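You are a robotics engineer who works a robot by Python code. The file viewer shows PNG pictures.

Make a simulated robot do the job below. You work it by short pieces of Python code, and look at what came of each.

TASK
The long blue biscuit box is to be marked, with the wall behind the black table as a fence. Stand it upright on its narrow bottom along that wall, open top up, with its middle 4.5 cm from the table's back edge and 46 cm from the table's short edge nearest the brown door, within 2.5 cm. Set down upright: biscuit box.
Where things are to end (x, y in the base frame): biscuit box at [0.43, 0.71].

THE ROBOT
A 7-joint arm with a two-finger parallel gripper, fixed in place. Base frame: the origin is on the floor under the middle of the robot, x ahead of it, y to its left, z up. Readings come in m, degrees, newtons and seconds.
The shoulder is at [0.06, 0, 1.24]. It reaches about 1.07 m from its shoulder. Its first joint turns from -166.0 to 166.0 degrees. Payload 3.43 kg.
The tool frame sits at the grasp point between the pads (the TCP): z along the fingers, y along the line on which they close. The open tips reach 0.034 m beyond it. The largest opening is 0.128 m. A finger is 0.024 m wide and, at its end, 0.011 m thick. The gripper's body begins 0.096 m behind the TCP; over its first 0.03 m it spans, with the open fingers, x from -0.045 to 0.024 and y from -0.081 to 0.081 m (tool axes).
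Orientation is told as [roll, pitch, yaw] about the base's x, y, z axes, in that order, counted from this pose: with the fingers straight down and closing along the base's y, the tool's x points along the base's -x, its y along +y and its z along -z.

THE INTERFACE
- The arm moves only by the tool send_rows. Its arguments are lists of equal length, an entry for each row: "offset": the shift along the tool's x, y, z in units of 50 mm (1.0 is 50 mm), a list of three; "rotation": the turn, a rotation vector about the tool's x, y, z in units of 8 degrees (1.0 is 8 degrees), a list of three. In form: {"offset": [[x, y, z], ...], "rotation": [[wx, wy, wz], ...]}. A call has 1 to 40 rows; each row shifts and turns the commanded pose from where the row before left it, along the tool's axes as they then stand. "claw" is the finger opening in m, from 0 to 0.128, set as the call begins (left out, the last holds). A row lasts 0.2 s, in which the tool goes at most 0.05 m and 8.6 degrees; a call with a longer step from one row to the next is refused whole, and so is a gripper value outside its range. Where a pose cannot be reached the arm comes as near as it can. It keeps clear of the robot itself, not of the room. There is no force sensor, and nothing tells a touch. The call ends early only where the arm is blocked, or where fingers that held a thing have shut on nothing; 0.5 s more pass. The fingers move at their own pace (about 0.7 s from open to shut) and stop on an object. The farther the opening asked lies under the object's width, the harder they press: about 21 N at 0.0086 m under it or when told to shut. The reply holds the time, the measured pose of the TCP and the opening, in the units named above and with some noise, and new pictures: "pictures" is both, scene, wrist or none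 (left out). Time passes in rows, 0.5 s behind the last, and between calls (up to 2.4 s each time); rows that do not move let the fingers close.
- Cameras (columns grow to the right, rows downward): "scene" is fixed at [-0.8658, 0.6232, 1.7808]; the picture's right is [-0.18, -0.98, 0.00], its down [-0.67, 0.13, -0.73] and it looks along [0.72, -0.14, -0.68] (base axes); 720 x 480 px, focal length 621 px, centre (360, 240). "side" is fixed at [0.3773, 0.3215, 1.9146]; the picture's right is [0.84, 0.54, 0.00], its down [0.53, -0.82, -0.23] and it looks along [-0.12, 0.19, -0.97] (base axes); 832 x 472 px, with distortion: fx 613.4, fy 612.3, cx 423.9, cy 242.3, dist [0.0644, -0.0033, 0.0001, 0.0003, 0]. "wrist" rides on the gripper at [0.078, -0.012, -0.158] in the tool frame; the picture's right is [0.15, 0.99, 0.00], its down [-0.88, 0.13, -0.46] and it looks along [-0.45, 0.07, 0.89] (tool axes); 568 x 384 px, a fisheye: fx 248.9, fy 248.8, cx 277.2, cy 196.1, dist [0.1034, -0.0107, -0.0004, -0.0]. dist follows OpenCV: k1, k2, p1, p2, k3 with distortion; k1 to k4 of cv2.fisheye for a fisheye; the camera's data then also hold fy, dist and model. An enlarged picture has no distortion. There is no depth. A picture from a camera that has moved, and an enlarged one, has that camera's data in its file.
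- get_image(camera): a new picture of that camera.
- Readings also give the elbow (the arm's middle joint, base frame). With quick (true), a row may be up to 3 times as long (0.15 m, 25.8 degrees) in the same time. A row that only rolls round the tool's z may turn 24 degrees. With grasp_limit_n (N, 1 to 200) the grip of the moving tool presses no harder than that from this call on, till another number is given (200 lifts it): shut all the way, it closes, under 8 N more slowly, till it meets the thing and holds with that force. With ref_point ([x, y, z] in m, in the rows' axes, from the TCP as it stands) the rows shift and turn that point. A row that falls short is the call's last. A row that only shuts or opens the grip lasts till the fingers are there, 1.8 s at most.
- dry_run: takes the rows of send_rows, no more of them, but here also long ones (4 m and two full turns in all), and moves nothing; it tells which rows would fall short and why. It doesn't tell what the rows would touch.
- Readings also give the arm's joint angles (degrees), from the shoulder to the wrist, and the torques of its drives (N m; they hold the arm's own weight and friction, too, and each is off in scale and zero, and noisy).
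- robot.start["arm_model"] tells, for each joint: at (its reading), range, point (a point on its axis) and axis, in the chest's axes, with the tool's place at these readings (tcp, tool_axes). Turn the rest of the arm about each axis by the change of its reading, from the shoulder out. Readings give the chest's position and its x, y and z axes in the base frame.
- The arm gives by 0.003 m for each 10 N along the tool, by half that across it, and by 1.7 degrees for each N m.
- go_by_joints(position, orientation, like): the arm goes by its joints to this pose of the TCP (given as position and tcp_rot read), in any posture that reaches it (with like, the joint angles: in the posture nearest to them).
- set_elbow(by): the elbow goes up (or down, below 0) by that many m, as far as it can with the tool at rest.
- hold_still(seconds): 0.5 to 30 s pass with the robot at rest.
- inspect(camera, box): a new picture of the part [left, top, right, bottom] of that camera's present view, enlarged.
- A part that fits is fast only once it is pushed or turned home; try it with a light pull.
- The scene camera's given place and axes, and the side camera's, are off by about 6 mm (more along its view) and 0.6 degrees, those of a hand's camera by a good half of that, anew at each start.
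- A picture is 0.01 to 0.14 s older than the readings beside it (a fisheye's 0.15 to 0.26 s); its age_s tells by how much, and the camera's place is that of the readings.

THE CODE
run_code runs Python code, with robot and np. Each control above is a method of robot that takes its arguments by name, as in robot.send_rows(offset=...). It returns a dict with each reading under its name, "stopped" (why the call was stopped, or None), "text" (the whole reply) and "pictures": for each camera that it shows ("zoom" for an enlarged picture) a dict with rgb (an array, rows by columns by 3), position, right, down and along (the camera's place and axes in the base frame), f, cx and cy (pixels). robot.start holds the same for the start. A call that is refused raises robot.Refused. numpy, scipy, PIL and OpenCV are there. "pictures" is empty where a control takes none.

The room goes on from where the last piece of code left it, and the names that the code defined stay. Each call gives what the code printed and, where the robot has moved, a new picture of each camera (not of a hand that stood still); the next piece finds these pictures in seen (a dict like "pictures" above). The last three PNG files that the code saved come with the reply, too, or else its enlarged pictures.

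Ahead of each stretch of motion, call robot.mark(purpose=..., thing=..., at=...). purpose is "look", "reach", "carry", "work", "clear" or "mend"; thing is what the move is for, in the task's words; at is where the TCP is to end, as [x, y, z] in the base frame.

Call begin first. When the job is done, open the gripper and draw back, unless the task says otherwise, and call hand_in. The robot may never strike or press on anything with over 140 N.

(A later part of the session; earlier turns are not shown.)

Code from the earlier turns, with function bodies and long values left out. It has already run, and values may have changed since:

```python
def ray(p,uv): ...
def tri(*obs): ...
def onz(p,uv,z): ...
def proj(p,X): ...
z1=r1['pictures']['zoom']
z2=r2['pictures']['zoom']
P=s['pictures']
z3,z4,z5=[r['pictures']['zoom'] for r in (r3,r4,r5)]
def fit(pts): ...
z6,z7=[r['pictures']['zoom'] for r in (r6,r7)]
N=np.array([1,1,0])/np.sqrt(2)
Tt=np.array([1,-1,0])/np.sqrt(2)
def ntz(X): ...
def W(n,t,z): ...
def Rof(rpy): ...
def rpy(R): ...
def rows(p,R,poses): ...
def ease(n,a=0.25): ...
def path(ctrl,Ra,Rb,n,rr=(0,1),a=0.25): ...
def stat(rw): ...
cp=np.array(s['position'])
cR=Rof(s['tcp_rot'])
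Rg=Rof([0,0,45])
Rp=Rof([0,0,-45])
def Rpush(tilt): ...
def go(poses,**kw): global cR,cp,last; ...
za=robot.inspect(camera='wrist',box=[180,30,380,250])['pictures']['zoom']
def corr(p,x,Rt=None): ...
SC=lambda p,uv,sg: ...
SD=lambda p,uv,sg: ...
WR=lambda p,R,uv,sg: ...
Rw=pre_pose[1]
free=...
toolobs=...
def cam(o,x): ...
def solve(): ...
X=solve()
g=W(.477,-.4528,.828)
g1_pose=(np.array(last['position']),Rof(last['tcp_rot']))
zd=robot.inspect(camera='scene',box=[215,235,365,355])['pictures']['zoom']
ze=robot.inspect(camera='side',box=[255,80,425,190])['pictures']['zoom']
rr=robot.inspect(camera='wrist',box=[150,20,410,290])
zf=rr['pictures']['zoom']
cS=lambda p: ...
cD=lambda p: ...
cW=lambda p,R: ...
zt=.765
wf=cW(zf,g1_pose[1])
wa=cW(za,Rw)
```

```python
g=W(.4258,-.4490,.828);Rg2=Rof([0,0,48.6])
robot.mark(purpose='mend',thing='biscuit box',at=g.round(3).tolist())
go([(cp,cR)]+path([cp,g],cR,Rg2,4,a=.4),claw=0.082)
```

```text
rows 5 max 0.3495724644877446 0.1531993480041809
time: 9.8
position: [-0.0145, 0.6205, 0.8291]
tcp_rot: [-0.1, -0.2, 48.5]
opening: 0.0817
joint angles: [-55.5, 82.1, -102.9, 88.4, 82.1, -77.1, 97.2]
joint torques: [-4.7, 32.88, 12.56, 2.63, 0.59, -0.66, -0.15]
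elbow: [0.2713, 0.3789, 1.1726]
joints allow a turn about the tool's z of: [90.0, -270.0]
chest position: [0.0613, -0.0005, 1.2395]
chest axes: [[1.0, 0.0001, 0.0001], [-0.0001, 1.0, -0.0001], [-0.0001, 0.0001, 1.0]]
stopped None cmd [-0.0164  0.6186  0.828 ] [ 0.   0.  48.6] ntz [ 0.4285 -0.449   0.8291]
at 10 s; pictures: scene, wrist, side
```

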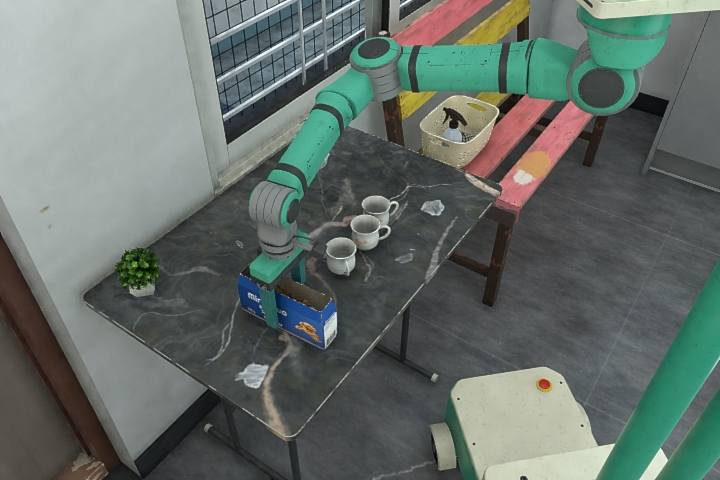

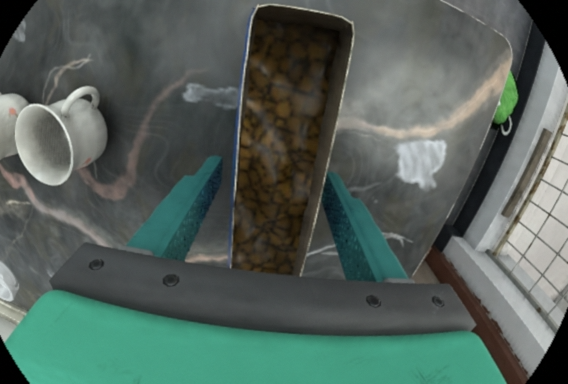

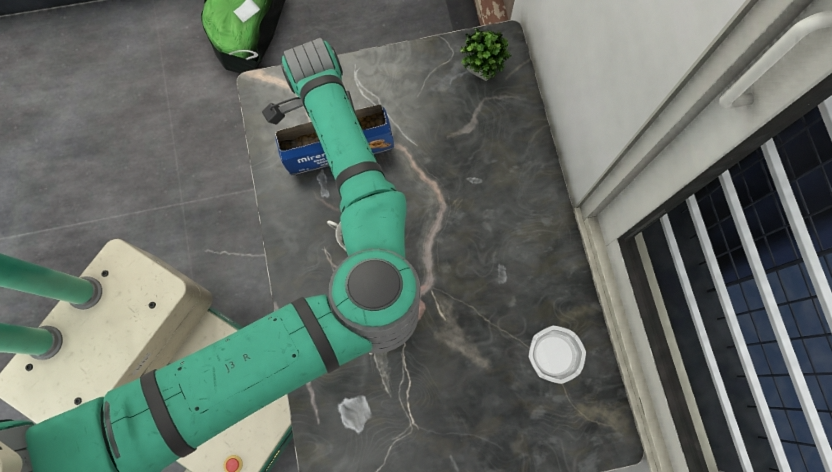

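```python
robot.mark(purpose='reach',thing='biscuit box',at=g.round(3).tolist())
go([(cp,cR)],claw=0.0,grasp_limit_n=14)
g2_pose=(np.array(last['position']),Rof(last['tcp_rot']))
zg=robot.inspect(camera='scene',box=[215,235,365,355])['pictures']['zoom']
zh=robot.inspect(camera='side',box=[255,80,425,190])['pictures']['zoom']
zt=.764
B=[onz(cD(z3),uv,zt) for uv in [(382,57),(405,135),(440,258),(470,365),(496,465)]]+[onz(cS(z4),uv,zt) for uv in [(95,416),(150,377),(260,294),(372,211),(480,134),(600,45)]]
print([round(ntz(b)[0],4) for b in B])
S=[onz(cD(z5),uv,zt) for uv in [(70,177),(240,143),(460,102),(700,54)]]+[onz(cS(P['scene']),uv,zt) for uv in [(88,306),(186,371),(282,437)]]
print([round(ntz(b)[1],4) for b in S])
```

```text
rows 1 max 0.0 0.0
time: 11.4
position: [-0.0155, 0.6219, 0.8277]
tcp_rot: [-0.1, -0.2, 48.4]
opening: 0.0541
joint angles: [-55.6, 82.0, -102.8, 88.2, 82.0, -77.1, 97.2]
joint torques: [-5.0, 30.72, 10.73, 1.19, 0.61, -0.47, -0.17]
elbow: [0.2729, 0.3743, 1.17]
joints allow a turn about the tool's z of: [90.0, -270.0]
chest position: [0.0612, -0.0005, 1.2395]
chest axes: [[1.0, -0.0008, 0.0001], [0.0008, 1.0, -0.0001], [-0.0001, 0.0001, 1.0]]
stopped None cmd [-0.0164  0.6186  0.828 ] [ 0.   0.  48.6] ntz [ 0.4288 -0.4507  0.8277]
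[np.float64(0.8478), np.float64(0.8486), np.float64(0.8485), np.float64(0.8479), np.float64(0.8455), np.float64(0.847), np.float64(0.8457), np.float64(0.8491), np.float64(0.851), np.float64(0.8488), np.float64(0.8513)]
[np.float64(-0.6611), np.float64(-0.6618), np.float64(-0.66), np.float64(-0.661), np.float64(-0.6624), np.float64(-0.6604), np.float64(-0.6623)]
at 11 s; pictures: scene, wrist, side, 029_zoom.png, 030_zoom.png
```

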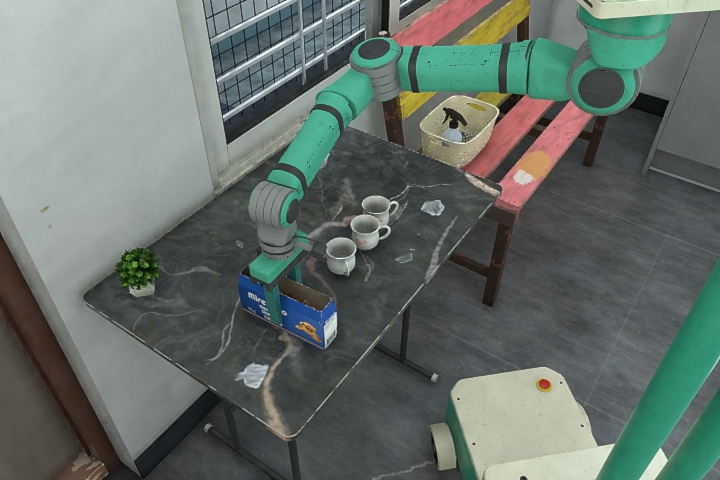

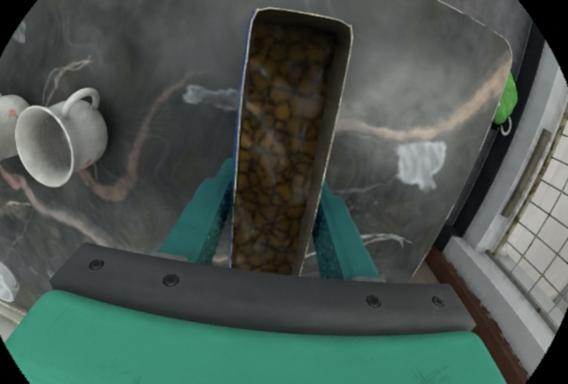

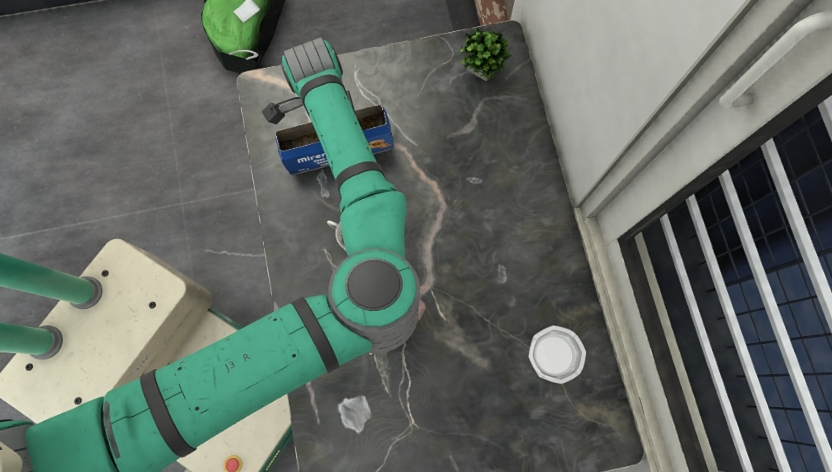

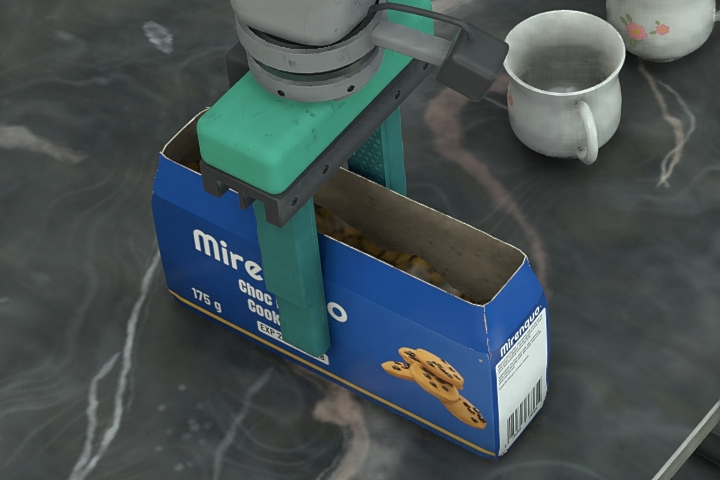

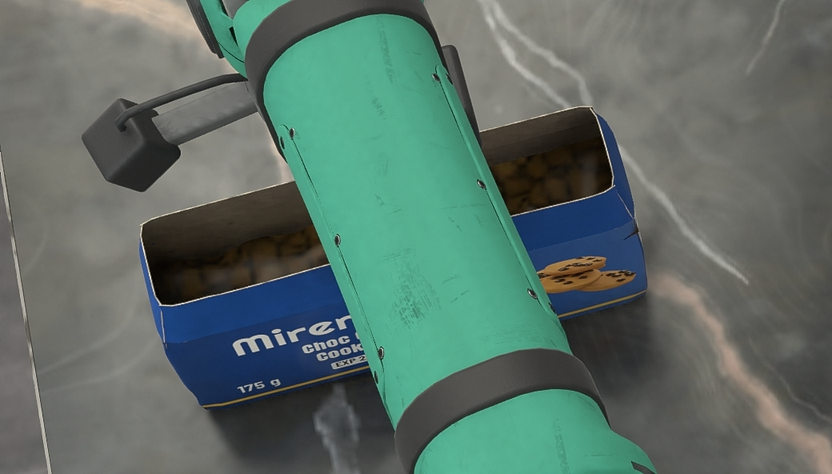

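```python
pl=W(.758,-.197,.828)
pa=path([cp,cp+[0,0,.06],cp+[0,0.005,.09],(cp+pl)/2+[0,0.01,.08],pl+[-.01,0,.09],pl+[0,0,.07],pl+[0,0,.018]],cR,Rp,22,rr=(.06,.88),a=.3)
def boxpts(p,R):
    return np.array([p+R@np.array([x,y,0]) for x in np.linspace(-.105,.11,12) for y in (-.028,.028)])
for nm,c_ in dict(cup1=[.117,.485],cup2=[.186,.417],plant=[.13,.92],ash=[.542,.5]).items():
    print(nm,min(np.linalg.norm(boxpts(p,R)[:,:2]-c_,axis=1).min() for p,R in pa))
print('wall',max((boxpts(p,R)@N).max() for p,R in pa))
d=robot.dry_run(**rows(cp,cR,pa));print(d['text'])
assert 'every row' in d['text']
robot.mark(purpose='carry',thing='biscuit box',at=pl.round(3).tolist())
go(pa)
zi=robot.inspect(camera='scene',box=[165,110,315,230])['pictures']['zoom']
zj=robot.inspect(camera='side',box=[470,80,680,280])['pictures']['zoom']
```

```text
cup1 0.12353918120736387
cup2 0.2036893216276457
plant 0.19707883187793043
ash 0.12188860836965511
wall 0.7859999999999998
every row is in reach
rows 22 max 0.5697957047797264 0.8293887519246476
time: 16.9
position: [0.3957, 0.6766, 0.8476]
tcp_rot: [0.2, -0.1, -45.1]
opening: 0.0541
joint angles: [-38.3, 82.3, -98.6, 54.0, 88.5, -78.4, 138.0]
joint torques: [-4.27, 40.72, 10.22, 0.97, 0.54, -0.74, -0.14]
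elbow: [0.3735, 0.295, 1.1746]
joints allow a turn about the tool's z of: [30.0, -310.0]
chest position: [0.0613, -0.0005, 1.2394]
chest axes: [[1.0, -0.0011, 0.0001], [0.0011, 1.0, -0.0001], [-0.0001, 0.0001, 1.0]]
stopped None cmd [0.3967 0.6753 0.846 ] [  0.   0. -45.] ntz [ 0.7582 -0.1986  0.8476]
at 17 s; pictures: scene, wrist, side, 034_zoom.png, 035_zoom.png
```

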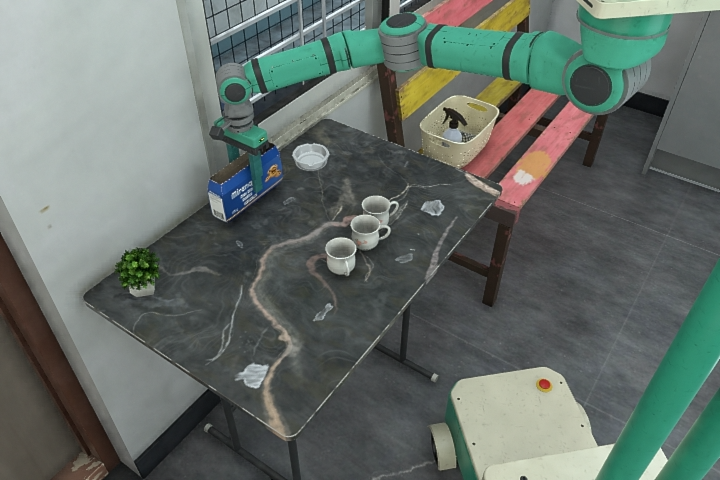

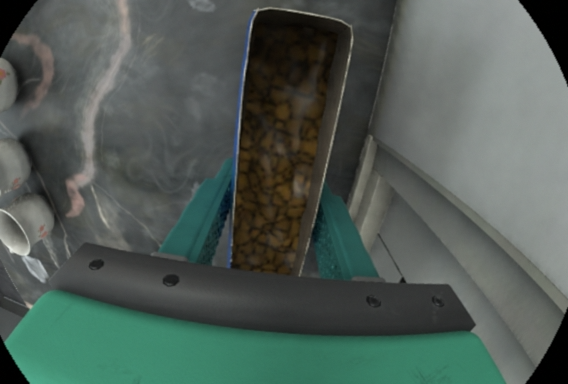

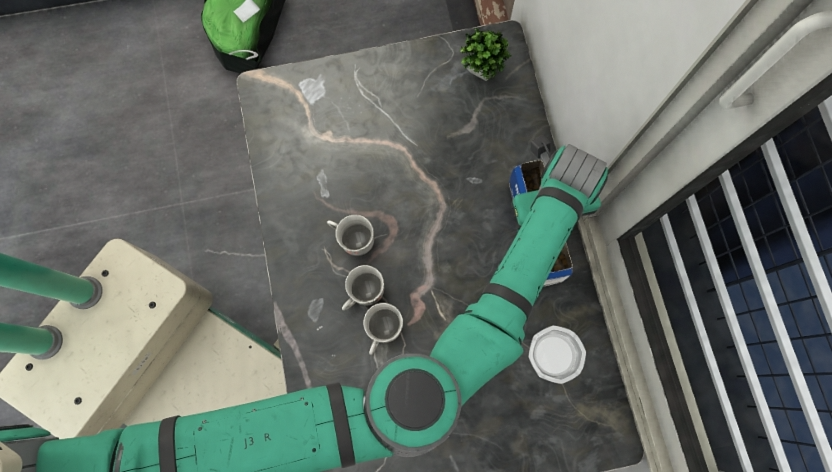

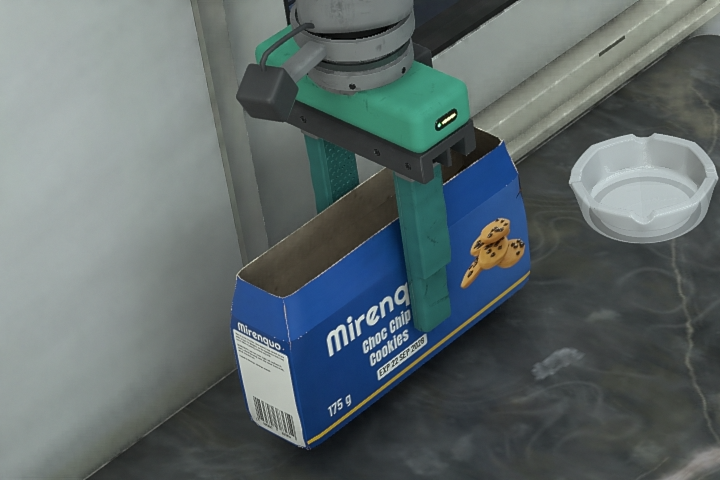

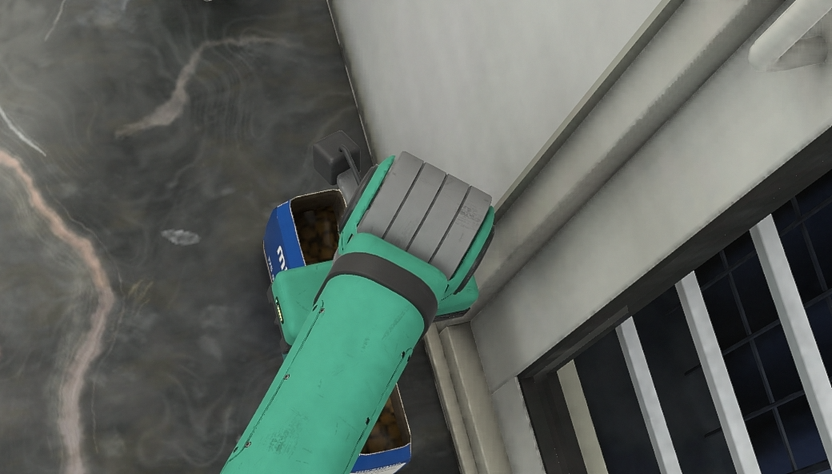

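```python
go(path([cp,W(.758,-.197,.8265)],cR,Rp,3,a=.4))
robot.mark(purpose='clear',thing='biscuit box',at=W(.758,-.197,.93).round(3).tolist())
go([(cp,cR)],claw=0.09)
rel_pose=(np.array(last['position']),Rof(last['tcp_rot']))
zk=robot.inspect(camera='scene',box=[190,140,310,235])['pictures']['zoom']
zl=robot.inspect(camera='wrist',box=[170,0,450,280])['pictures']['zoom']
```

```text
rows 3 max 0.18244573894246274 0.0
time: 17.9
position: [0.3953, 0.6771, 0.827]
tcp_rot: [0.2, -0.2, -45.3]
opening: 0.0541
joint angles: [-38.7, 80.7, -98.6, 52.3, 87.6, -77.5, 137.2]
joint torques: [-3.75, 39.16, 9.43, 0.23, 0.27, -0.63, -0.32]
elbow: [0.3674, 0.2964, 1.1625]
joints allow a turn about the tool's z of: [30.0, -300.0]
chest position: [0.0611, -0.0005, 1.2394]
chest axes: [[1.0, 0.0005, 0.0001], [-0.0005, 1.0, -0.0001], [-0.0001, 0.0001, 1.0]]
stopped None cmd [0.3967 0.6753 0.8265] [  0.   0. -45.] ntz [ 0.7583 -0.1993  0.827 ]
rows 1 max 0.0 0.0
time: 19.1
position: [0.3969, 0.6759, 0.8278]
tcp_rot: [0.2, -0.2, -45.3]
opening: 0.0903
joint angles: [-38.6, 80.7, -98.6, 52.6, 87.5, -77.5, 137.4]
joint torques: [-4.52, 37.96, 9.82, 1.17, 0.33, -0.57, -0.23]
elbow: [0.3687, 0.2977, 1.1633]
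joints allow a turn about the tool's z of: [30.0, -300.0]
chest position: [0.0614, -0.0006, 1.2394]
chest axes: [[1.0, 0.0, 0.0], [0.0, 1.0, -0.0001], [0.0, 0.0001, 1.0]]
stopped None cmd [0.3967 0.6753 0.8265] [  0.   0. -45.] ntz [ 0.7586 -0.1973  0.8278]
at 19 s; pictures: scene, wrist, side, 039_zoom.png, 040_zoom.png
```

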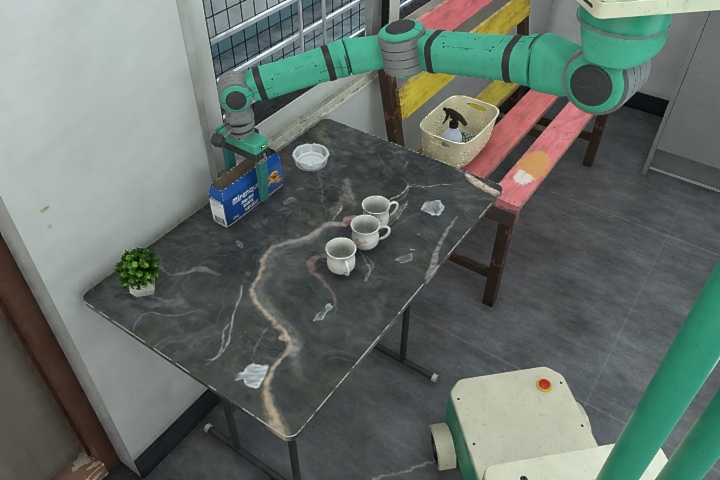

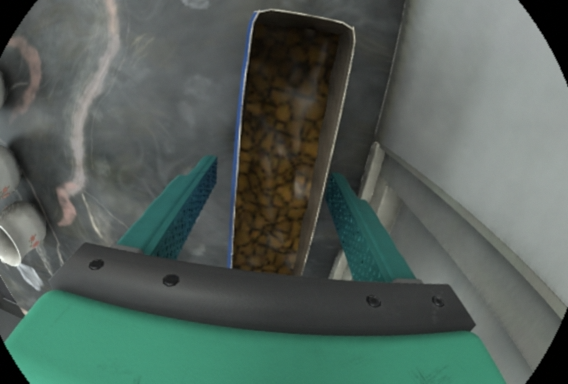

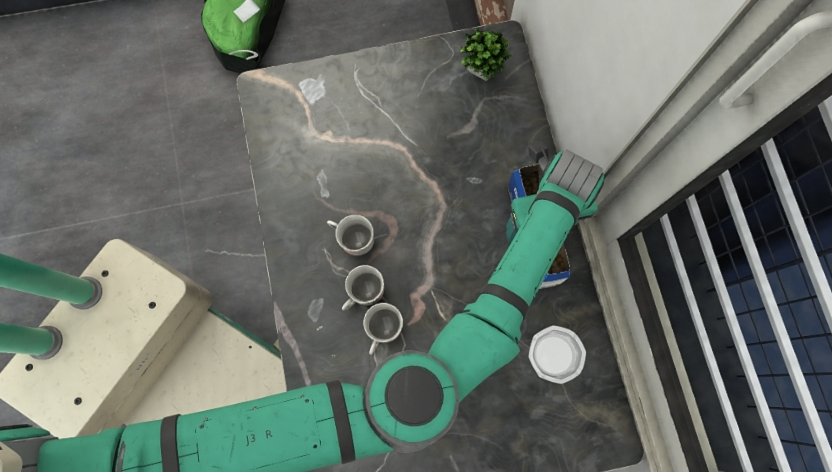

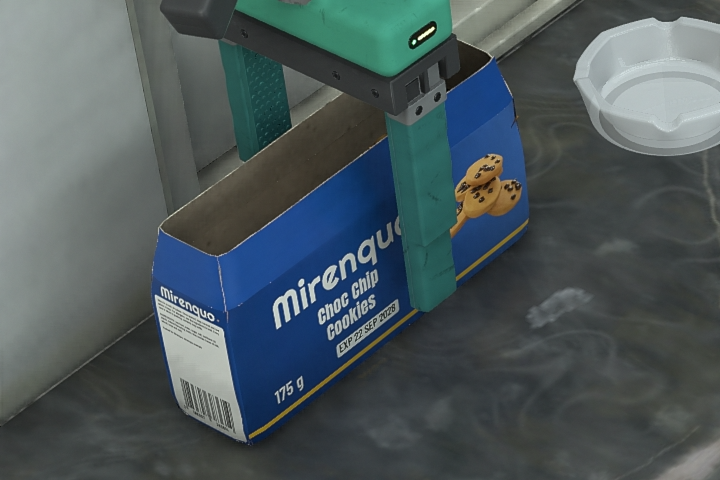

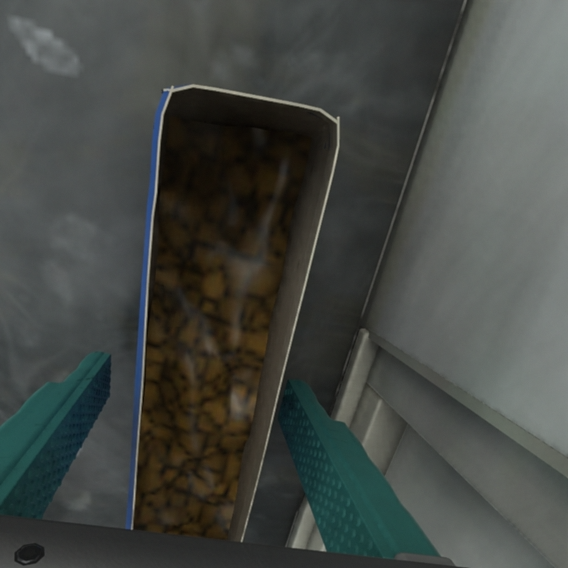

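```python
Rr=rel_pose[1]
free['spot'].append(WR(zl,Rr,(45,47),4))
free['trim'].append(WR(zl,Rr,(365,331),3))
free['C2']=[SC(zk,(160,229),2),WR(zl,Rr,(337,122),3)]
free['D2']=[SC(zk,(217,257),2),WR(zl,Rr,(170,92),3)]
toolobs+= [(rel_pose,(.012,-.0451),SC(zk,(411,307),3))]
X=solve()
for zt in (.762,.765):
    print([ntz(onz(cS(zk),uv,zt)) for uv in [(184,414),(250,447),(526,232)]])
    print([ntz(onz(cW(zl,Rr),uv,zt)) for uv in [(463,5),(410,170),(366,305)]])
Rq=Rpush(14)
pp=W(.695,-.200,.815)
pa=path([cp,W(.758,-.197,.92),W(.760,-.197,.98),W(.755,-.197,.99),W(.66,-.2,.98),W(.655,-.2,.93),W(.67,-.2,.84),pp],cR,Rq,22,rr=(.27,.88),a=.2)
stat(rows(cp,cR,pa))
def fing(p,R,o=.09):
    return np.array([p+R@np.array([x,sg*y,z]) for x in(-.012,.012) for sg in(-1,1) for y in(o/2,o/2+.015) for z in np.linspace(-.096,.034,14)])
def dbox(pts,cn=.759,ct=-.2):
    q=np.stack([pts@N-cn,pts@Tt-ct,pts[:,2]-.821],1);return np.linalg.norm(np.maximum(abs(q)-[.028,.106,.057],0),axis=1).min()
for p,R in pa: print(ntz(p),rpy(R).round(0),round(dbox(fing(p,R)),4),round(fing(p,R)[:,2].min(),3))
print(robot.dry_run(**rows(cp,cR,pa))['text'])
```

```text
cost 19.519958913189658 109
[[-0.0071  0.0032  0.0022 -0.0041  0.0015  0.0048]
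 [-0.001  -0.0001  0.0011  0.001   0.0043 -0.0007]
 [ 0.0009  0.0026  0.0026  0.0022  0.0016  0.0015]] tip 0.027188132811480945 0.003190189727241789
A [0.0716 0.7404 0.8776] [ 0.5742 -0.4729  0.8776] [0.001  0.0009 0.0034]
B [0.0995 0.713  0.8772] [ 0.5745 -0.4338  0.8772] [0.001  0.0008 0.0034]
C [-0.0662  0.601   0.8777] [ 0.3781 -0.4718  0.8777] [0.0008 0.0007 0.0034]
D [-0.0395  0.5742  0.8778] [ 0.3781 -0.434   0.8778] [0.0007 0.0007 0.0034]
Db [-0.041   0.5674  0.7667] [ 0.3722 -0.4302  0.7667] [0.0015 0.0013 0.0041]
ash [0.5413 0.5007 0.7895] [0.7368 0.0287 0.7895] [0.0021 0.0019 0.0056]
cup1 [0.1165 0.485  0.8319] [ 0.4253 -0.2606  0.8319] [0.0015 0.0012 0.0039]
spot [0.2401 0.7106 0.7668] [ 0.6722 -0.3327  0.7668] [0.0012 0.0011 0.0037]
trim [0.4331 0.7642 0.775 ] [ 0.8467 -0.2341  0.775 ] [0.0018 0.0015 0.0044]
tab2 [-0.2856  0.6441  0.763 ] [ 0.2535 -0.6573  0.763 ] [0.0025 0.0022 0.0054]
C2 [0.3354 0.7608 0.878 ] [ 0.7751 -0.3008  0.878 ] [0.0009 0.0008 0.0036]
D2 [0.3093 0.7346 0.8783] [ 0.7381 -0.3007  0.8783] [0.0008 0.0007 0.0034]
[-1.2  0.5  0.4 -0.5  0.2  0.6 -0.2 -0.   0.2  0.1  0.5 -0.1  0.2  0.6
  0.6  0.4  0.3  0.3 -0.7 -0.6 -0.1 -0.3 -0.1 -0.6 -0.3 -1.1  0.1 -0.8
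  0.5 -0.5  0.1 -0.1  0.1  0.3 -0.3 -0.3 -0.3  0.6 -0.2  0.2  0.   0.4
  0.2  0.2  0.   0.2 -0.2  0.4  0.1 -0.1  0.2  0.5  0.1  0.3  0.5  0.4
 -0.5 -0.6 -0.   0.2  0.4  0.2 -0.1 -0.3  0.4 -0.  -0.1  0.4  2.3 -0.4
 -0.2  0.2 -0.9  1.   1.4  0.   0.   0.  -0.   0.4  0.1  0.2 -0.1  0.8
 -0.1  0.4 -0.3 -0.1  0.7 -1.   0.1  0.9 -0.7  1.3  0.1 -2.4 -1.1  0.3
 -0.5 -0.3 -0.5  0.5  0.4  0.4  0.4  0.9  1.4 -1.1 -0.9]
[array([ 0.7818, -0.3039,  0.762 ]), array([ 0.7381, -0.3032,  0.762 ]), array([ 0.7374, -0.0951,  0.762 ])]
[array([ 0.8448, -0.3723,  0.762 ]), array([ 0.8455, -0.3133,  0.762 ]), array([ 0.8458, -0.248 ,  0.762 ])]
[array([ 0.779 , -0.3061,  0.765 ]), array([ 0.7355, -0.3054,  0.765 ]), array([ 0.7347, -0.0979,  0.765 ])]
[array([ 0.8435, -0.371 ,  0.765 ]), array([ 0.8441, -0.3128,  0.765 ]), array([ 0.8445, -0.2484,  0.765 ])]
rows 22 max 0.35498325060706454 0.9901474485760214
[ 0.758  -0.197   0.8296] [  0.   0. -45.] 0.016 0.796
[ 0.758  -0.197   0.8386] [  0.   0. -45.] 0.016 0.805
[ 0.758  -0.197   0.8524] [  0.   0. -45.] 0.016 0.818
[ 0.758  -0.197   0.8691] [  0.   0. -45.] 0.016 0.835
[ 0.7579 -0.197   0.8869] [  0.   0. -45.] 0.0159 0.853
[ 0.7572 -0.197   0.9046] [  0.   0. -45.] 0.0152 0.871
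[ 0.7556 -0.1971  0.9223] [  0.  -0. -42.] 0.0168 0.888
[ 0.7519 -0.1972  0.9396] [  1.  -1. -35.] 0.0293 0.904
[ 0.7438 -0.1974  0.9553] [  2.  -3. -27.] 0.0442 0.919
[ 0.7289 -0.1979  0.9643] [  2.  -4. -19.] 0.0534 0.927
[ 0.7115 -0.1984  0.9624] [  3.  -5. -11.] 0.0516 0.925
[ 0.6965 -0.1989  0.953 ] [ 3. -6. -4.] 0.0425 0.915
[ 0.6853 -0.1993  0.9393] [ 3. -8.  4.] 0.0312 0.901
[ 0.6778 -0.1995  0.9233] [ 3. -9. 12.] 0.0174 0.885
[ 0.6738 -0.1997  0.906 ] [  2. -10.  20.] 0.0154 0.868
[ 0.6726 -0.1999  0.8883] [  2. -12.  28.] 0.023 0.851
[ 0.6738 -0.1999  0.8706] [  1. -13.  36.] 0.0288 0.834
[ 0.6771 -0.2     0.8532] [  0. -14.  44.] 0.0329 0.817
[ 0.6821 -0.2     0.8373] [  0. -14.  45.] 0.029 0.801
[ 0.6879 -0.2     0.8248] [  0. -14.  45.] 0.0232 0.789
[ 0.6929 -0.2     0.8173] [  0. -14.  45.] 0.0182 0.781
[ 0.695 -0.2    0.815] [  0. -14.  45.] 0.0161 0.779
every row is in reach
at 19 s; pictures: scene, wrist, side
```

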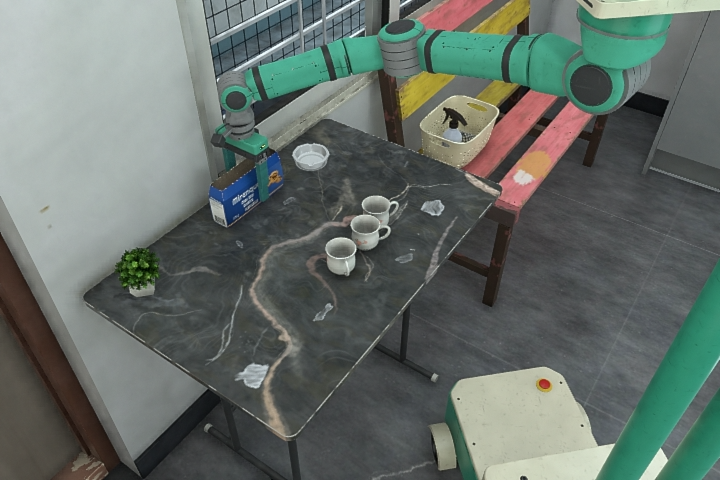

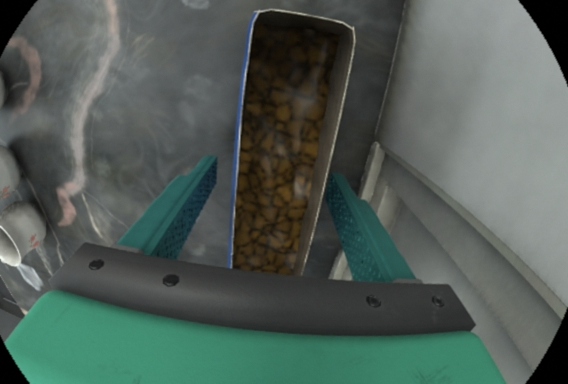

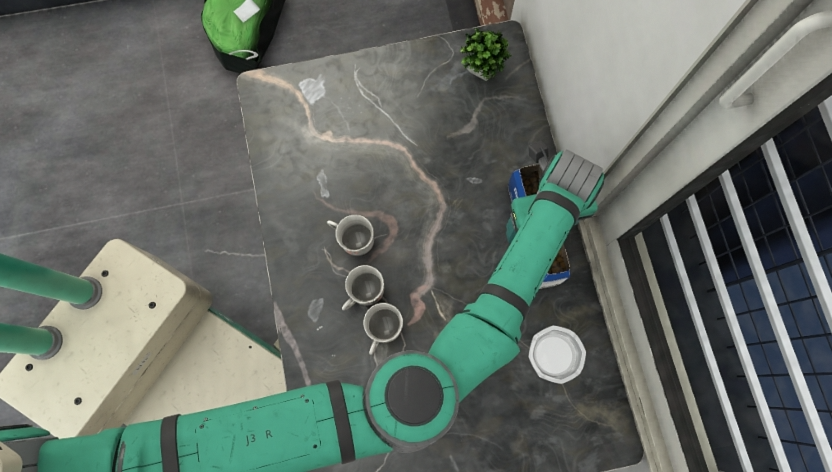

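```python
pp=W(.695,-.201,.810)
pa=path([cp,W(.758,-.197,.92),W(.760,-.197,.98),W(.755,-.197,.99),W(.655,-.2,.98),W(.652,-.2,.93),W(.67,-.201,.835),pp],cR,Rq,22,rr=(.26,.87),a=.2)
print(min(dbox(fing(p,R),cn=.758) for p,R in pa))
robot.mark(purpose='reach',thing='biscuit box',at=pp.round(3).tolist())
go(pa)
pp_pose=(np.array(last['position']),Rof(last['tcp_rot']))
zm=robot.inspect(camera='scene',box=[190,140,310,235])['pictures']['zoom']
zn=robot.inspect(camera='wrist',box=[130,90,430,290])['pictures']['zoom']
zo=robot.inspect(camera='side',box=[450,140,650,300])['pictures']['zoom']
```

```text
0.015131106834299548
rows 22 max 0.36164019391304447 0.9901474485760203
time: 23.8
position: [0.3498, 0.6351, 0.8119]
tcp_rot: [-0.1, -13.8, 44.9]
opening: 0.0903
joint angles: [-29.1, 84.1, -108.4, 83.3, 72.0, -66.7, 74.2]
joint torques: [-3.03, 34.94, 12.47, -0.06, -0.04, -0.36, -0.15]
elbow: [0.421, 0.2429, 1.1848]
joints allow a turn about the tool's z of: [150.0, -250.0]
chest position: [0.0613, -0.0005, 1.2394]
chest axes: [[1.0, 0.0001, 0.0001], [-0.0001, 1.0, -0.0001], [-0.0001, 0.0001, 1.0]]
stopped None cmd [0.3493 0.6336 0.81  ] [  0. -14.  45.] ntz [ 0.6964 -0.2017  0.8119]
at 24 s; pictures: scene, wrist, side, 045_zoom.png, 046_zoom.png, 047_zoom.png
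```

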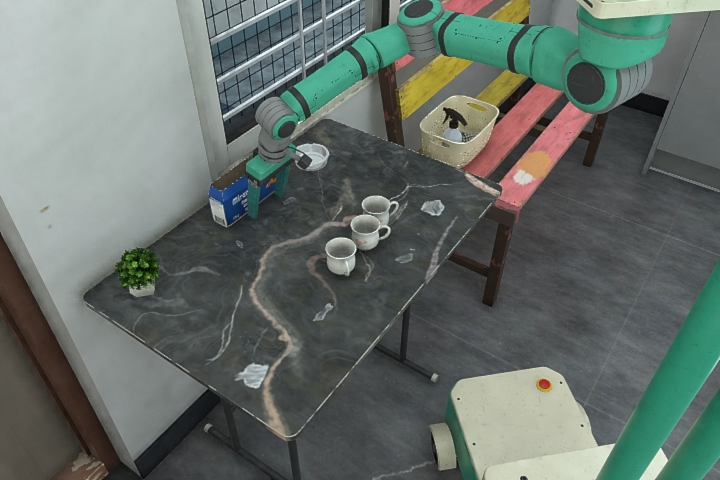

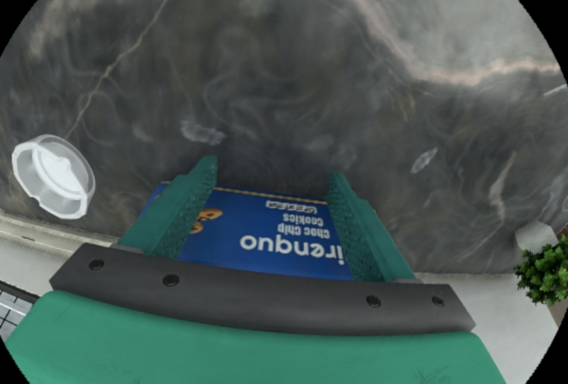

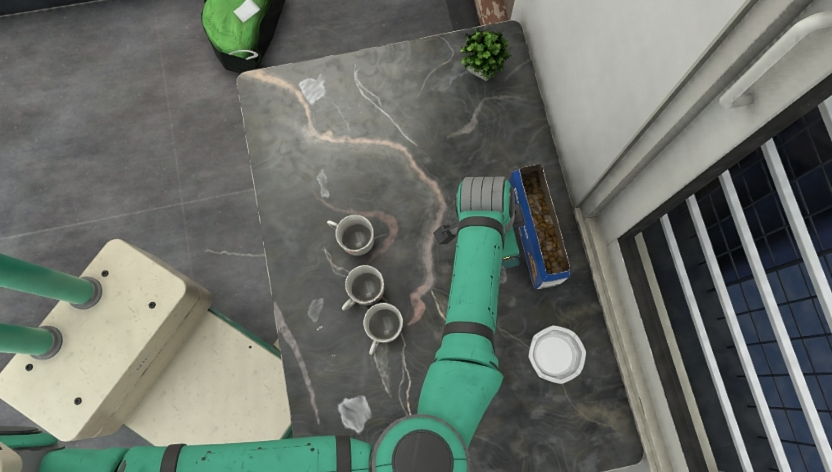

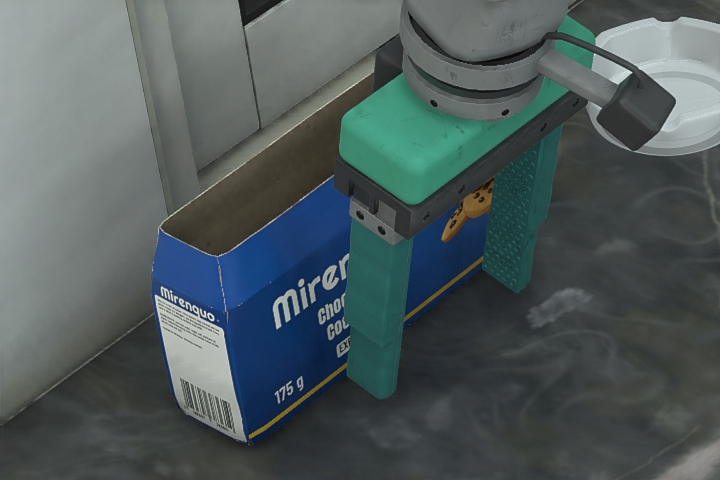

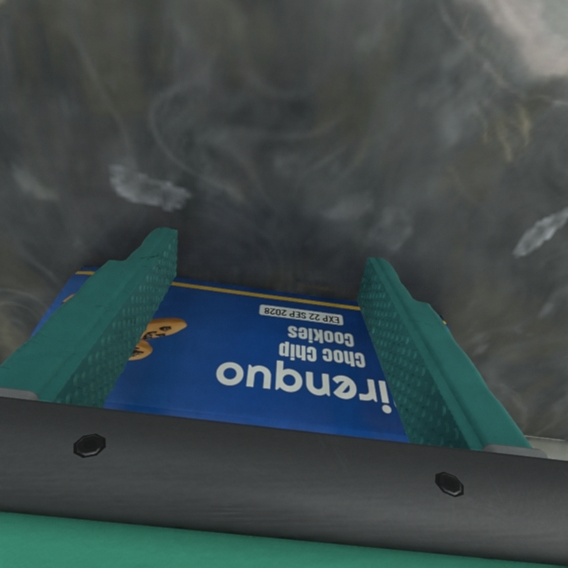

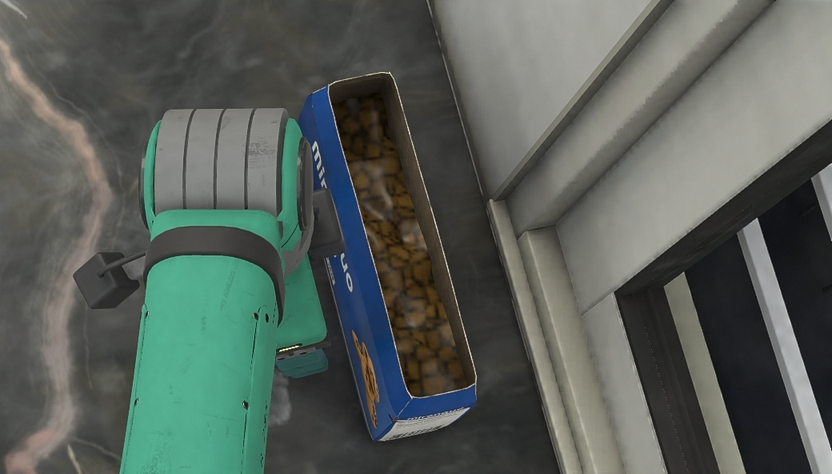

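```python
Rr2=pp_pose[1]
free['spot'].append(WR(zn,Rr2,(544,232),3))
free['spot2']=[SC(zm,(559,308),3),SD(z6,(173,236),2),WR(zn,Rr2,(150,189),4)]
free['C2'].append(SD(zo,(390,73),2));free['D2'].append(SD(zo,(328,86),2))
free['exp']=[SC(zk,(397,305),3),WR(zn,Rr2,(259,310),2)]
toolobs+=[(pp_pose,(.012,-.0451),SC(zm,(516,294),2)),(pp_pose,(-.012,-.0451),SC(zm,(483,269),2))]
X=solve()
for zz in (X[18],.034): print(ntz(pp_pose[0]+Rr2@[.012,0,zz]),ntz(pp_pose[0]+Rr2@[-.012,0,zz]))
print([ntz(onz(cW(zn,Rr2),uv,.766)) for uv in [(180,278),(355,301)]])
zt=.766
B=[onz(cD(z3),uv,zt) for uv in [(382,57),(405,135),(440,258),(470,365)]]+[onz(cS(z4),uv,zt) for uv in [(95,416),(150,377),(260,294),(372,211),(480,134),(600,45)]]
print(np.array([ntz(b)[0] for b in B]))
```

```text
cost 23.980678754761588 129
[[-0.0071  0.0015  0.0024 -0.0028  0.0013  0.0056]
 [-0.0008  0.0003  0.001   0.0009  0.0049 -0.0007]
 [ 0.0005  0.0028  0.0016  0.0024  0.0031  0.0024]] tip 0.026712994872576456 0.002424327235092366
A [0.0715 0.7404 0.8784] [ 0.5741 -0.473   0.8784] [0.0009 0.0008 0.0026]
B [0.0992 0.713  0.878 ] [ 0.5744 -0.434   0.878 ] [0.0009 0.0008 0.0026]
C [-0.0664  0.6011  0.8784] [ 0.3781 -0.472   0.8784] [0.0007 0.0007 0.0027]
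D [-0.0397  0.5743  0.8785] [ 0.378  -0.4342  0.8785] [0.0007 0.0006 0.0027]
Db [-0.0413  0.5675  0.7676] [ 0.3721 -0.4305  0.7676] [0.0015 0.0012 0.0033]
ash [0.5409 0.5009 0.79  ] [0.7367 0.0283 0.79  ] [0.002  0.0019 0.0051]
cup1 [0.1162 0.4851 0.8328] [ 0.4252 -0.2609  0.8328] [0.0015 0.0012 0.0032]
spot [0.2398 0.7104 0.7665] [ 0.6719 -0.3328  0.7665] [0.001  0.001  0.0026]
trim [0.433  0.7643 0.7761] [ 0.8466 -0.2342  0.7761] [0.0017 0.0015 0.0038]
tab2 [-0.2858  0.6441  0.7639] [ 0.2534 -0.6575  0.7639] [0.0025 0.0022 0.0048]
C2 [0.336  0.7612 0.8782] [ 0.7759 -0.3007  0.8782] [0.0008 0.0008 0.0026]
D2 [0.3094 0.7347 0.8786] [ 0.7383 -0.3007  0.8786] [0.0007 0.0007 0.0025]
spot2 [0.3822 0.5785 0.7666] [ 0.6793 -0.1388  0.7666] [0.0019 0.0011 0.0035]
exp [0.3773 0.6582 0.7831] [ 0.7322 -0.1987  0.7831] [0.0021 0.0015 0.0034]
[-1.2  0.3  0.4 -0.4  0.2  0.7 -0.1  0.   0.2  0.1  0.6 -0.1  0.1  0.7
  0.4  0.5  0.6  0.5 -0.7 -0.5 -0.2 -0.2 -0.1 -0.4 -0.4 -1.  -0.  -0.7
  0.5 -0.3  0.1 -0.2  0.1  0.4 -0.3 -0.3 -0.4  0.6 -0.2  0.3  0.1  0.4
  0.1  0.3  0.   0.2 -0.2  0.5  0.1  0.1  0.2  0.5  0.   0.4  0.5  0.4
 -0.5 -0.5  0.   0.6  0.8  0.2  0.1 -0.2  0.1 -0.1  0.1  0.2  0.8  0.5
  2.2 -0.2 -0.2  0.2 -1.   1.   1.3  0.   0.   0.  -0.   0.3  0.1  0.6
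  0.1 -0.8  0.1  1.   0.   0.5 -0.3  0.2 -0.3 -0.   0.4 -0.4 -0.1 -0.5
  0.6  0.6  0.8 -0.1  0.7 -0.1  0.7 -0.9  0.1  0.9 -0.7  1.2 -0.2 -2.7
 -1.5  0.6 -0.6 -0.1 -0.7  0.8  0.7  0.3  0.1  0.9  1.3 -0.8 -0.9 -0.
 -0.2 -1.6 -0.4]
[ 0.6911 -0.2017  0.7831] [ 0.7145 -0.2017  0.7888]
[ 0.6929 -0.2017  0.776 ] [ 0.7162 -0.2016  0.7817]
[array([ 0.7303, -0.1529,  0.766 ]), array([ 0.7304, -0.253 ,  0.766 ])]
[0.846  0.8467 0.8466 0.8461 0.8447 0.8434 0.8469 0.8489 0.8468 0.8494]
at 24 s; pictures: none, as the robot has not moved
```

```python
pe=W(.758,-.201,.805)
robot.mark(purpose='work',thing='biscuit box',at=pe.round(3).tolist())
go(path([cp,W(.700,-.201,.805),W(.705,-.201,.805),W(.719,-.201,.805)],cR,Rq,5,a=.3))
zp=robot.inspect(camera='scene',box=[190,140,310,235])['pictures']['zoom']
zq=robot.inspect(camera='side',box=[450,140,650,300])['pictures']['zoom']
```

```text
rows 5 max 0.12904799626011318 5.246425223264371e-16
time: 25.1
position: [0.3669, 0.6512, 0.8064]
tcp_rot: [-0.1, -13.8, 44.9]
opening: 0.0903
joint angles: [-30.8, 83.6, -108.4, 77.6, 73.8, -65.4, 70.1]
joint torques: [-3.29, 35.28, 11.5, 0.67, 0.05, -0.37, -0.04]
elbow: [0.4089, 0.2532, 1.1773]
joints allow a turn about the tool's z of: [150.0, -240.0]
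chest position: [0.0612, -0.0006, 1.2394]
chest axes: [[1.0, 0.0001, 0.0001], [-0.0001, 1.0, -0.0001], [-0.0001, 0.0001, 1.0]]
stopped None cmd [0.3663 0.6505 0.805 ] [ -0. -14.  45.] ntz [ 0.7199 -0.201   0.8064]
at 25 s; pictures: scene, wrist, side, 050_zoom.png, 051_zoom.png
```

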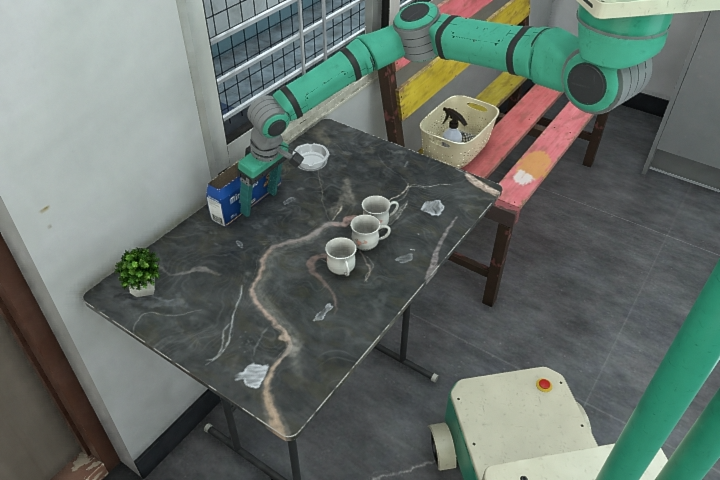

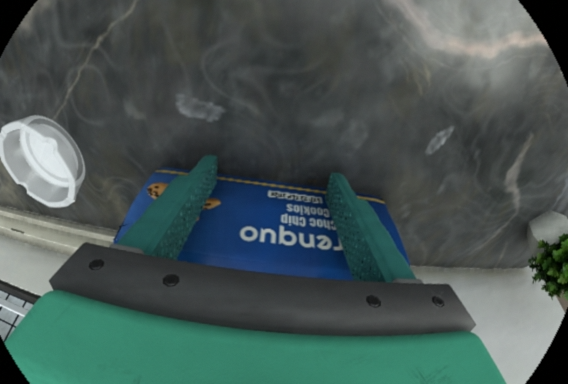

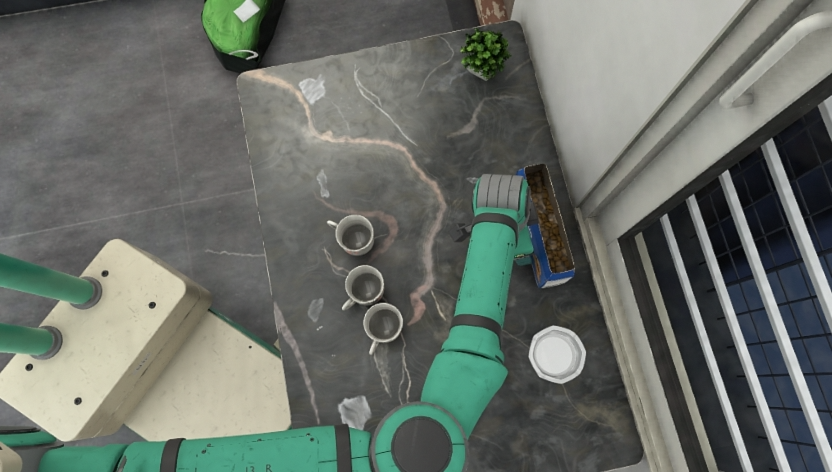

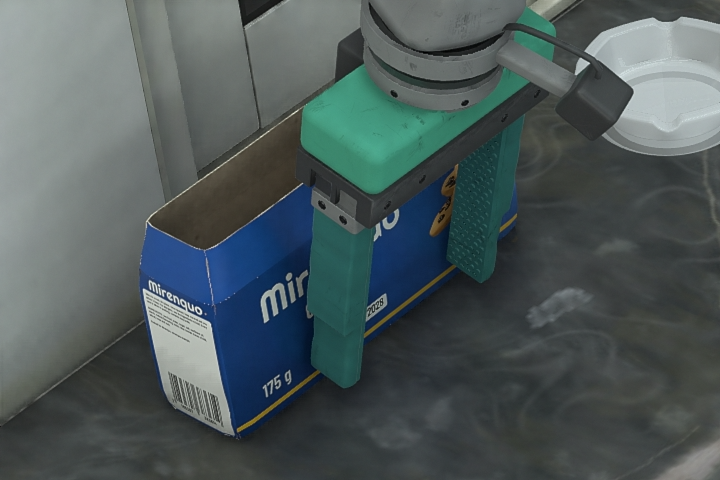

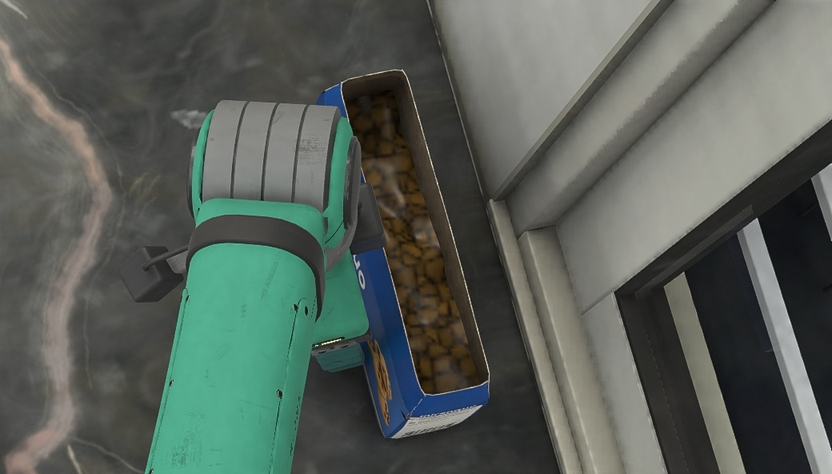

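```python
go(path([cp,W(.757,-.201,.805)],cR,Rq,8,a=.3))
zp=robot.inspect(camera='scene',box=[175,130,295,225])['pictures']['zoom']
zq=robot.inspect(camera='side',box=[470,140,670,300])['pictures']['zoom']
```

```text
rows 8 max 0.12148773017508266 2.4552845740020126e-16
time: 27.0
position: [0.3933, 0.6778, 0.8074]
tcp_rot: [0.0, -13.8, 44.9]
opening: 0.0903
joint angles: [-33.6, 82.3, -106.4, 68.3, 75.9, -65.1, 63.0]
joint torques: [-4.97, 36.53, 10.8, 1.34, -0.05, -0.44, -0.04]
elbow: [0.3966, 0.2698, 1.1683]
joints allow a turn about the tool's z of: [110.0, -230.0]
chest position: [0.0613, -0.0005, 1.2394]
chest axes: [[1.0, 0.0, 0.0001], [0.0, 1.0, -0.0001], [-0.0001, 0.0001, 1.0]]
stopped None cmd [0.3932 0.6774 0.805 ] [ -0. -14.  45.] ntz [ 0.7574 -0.2012  0.8074]
at 27 s; pictures: scene, wrist, side, 054_zoom.png, 055_zoom.png
```

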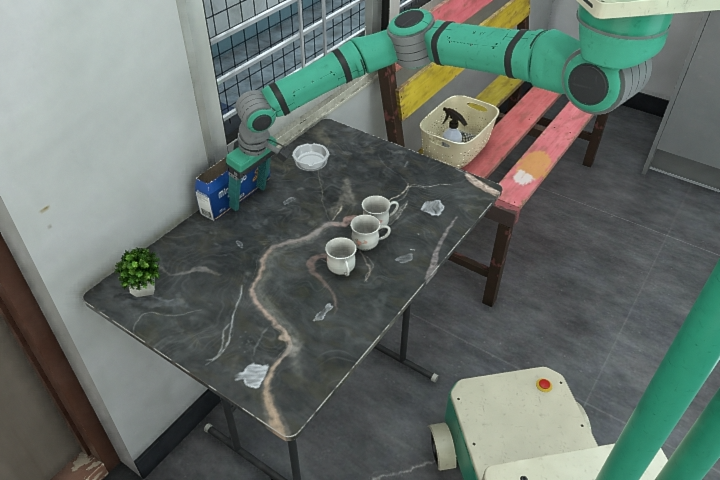

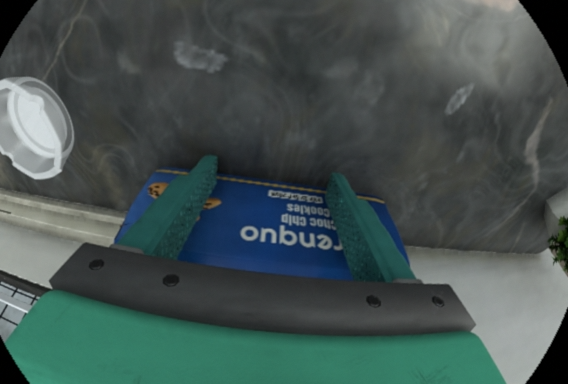

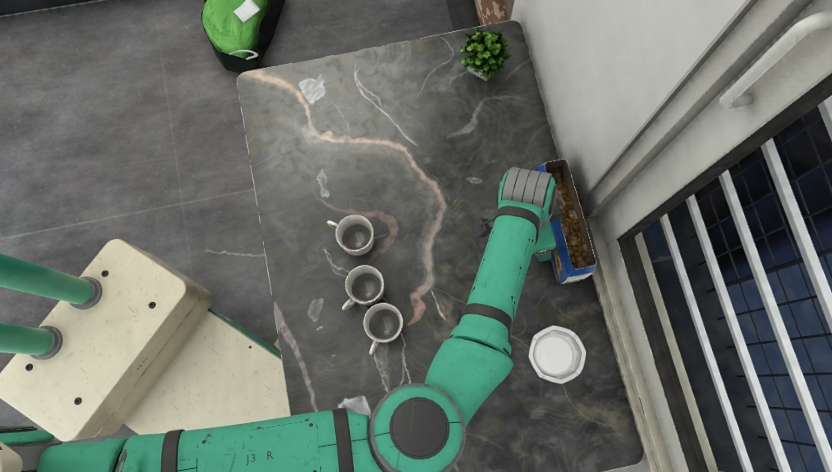

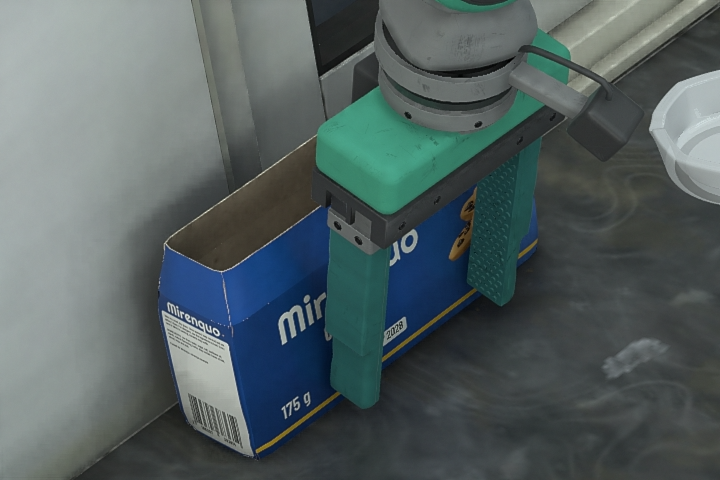

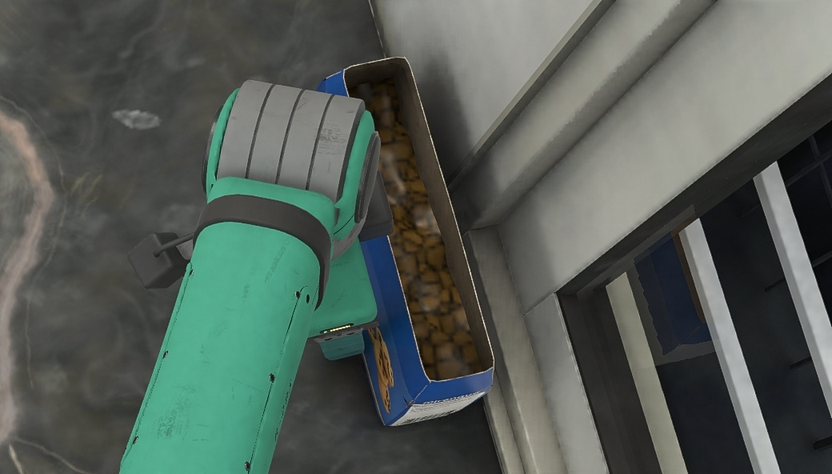

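```python
cs=np.array([onz(cD(zq),uv,.8783) for uv in [(406,58),(344,69),(430,381),(494,367)]]);m=cs.mean(0)
print([ntz(c_) for c_ in cs]);print('middle',m,ntz(m))
S=[onz(cD(z5),uv,.766) for uv in [(70,177),(240,143),(460,102),(700,54)]];ts=np.mean([ntz(b)[1] for b in S])
print('from back',.8465-ntz(m)[0],'from short',ntz(m)[1]-ts)
assert np.linalg.norm(m[:2]-[.43,.71])<.01
pr=W(.65,-.201,.96)
robot.mark(purpose='clear',thing='biscuit box',at=pr.round(3).tolist())
go(path([cp,W(.70,-.201,.812),W(.665,-.201,.87),pr],cR,Rq,9,a=.35))
zr=robot.inspect(camera='scene',box=[175,130,295,225])['pictures']['zoom']
zs=robot.inspect(camera='side',box=[470,140,670,300])['pictures']['zoom']
```

```text
[array([ 0.8234, -0.3002,  0.8783]), array([ 0.7848, -0.3014,  0.8783]), array([ 0.7842, -0.1046,  0.8783]), array([ 0.8228, -0.1047,  0.8783])]
middle [0.425  0.7117 0.8783] [ 0.8038 -0.2027  0.8783]
from back 0.042716361703111216 from short 0.45830127853311264
rows 9 max 0.601471584345764 2.4552845740020126e-16
time: 29.3
position: [0.3182, 0.6031, 0.9605]
tcp_rot: [-0.1, -13.9, 44.9]
opening: 0.0903
joint angles: [-24.5, 95.9, -100.7, 97.7, 80.6, -75.7, 79.5]
joint torques: [-4.62, 32.16, 11.56, 0.36, 0.05, -0.56, -0.13]
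elbow: [0.4392, 0.2159, 1.2757]
joints allow a turn about the tool's z of: [110.0, -250.0]
chest position: [0.0612, -0.0006, 1.2394]
chest axes: [[1.0, 0.0, 0.0001], [0.0, 1.0, -0.0001], [-0.0001, 0.0001, 1.0]]
stopped None cmd [0.3175 0.6017 0.96  ] [ -0. -14.  45.] ntz [ 0.6515 -0.2015  0.9605]
at 29 s; pictures: scene, wrist, side, 058_zoom.png, 059_zoom.png
```

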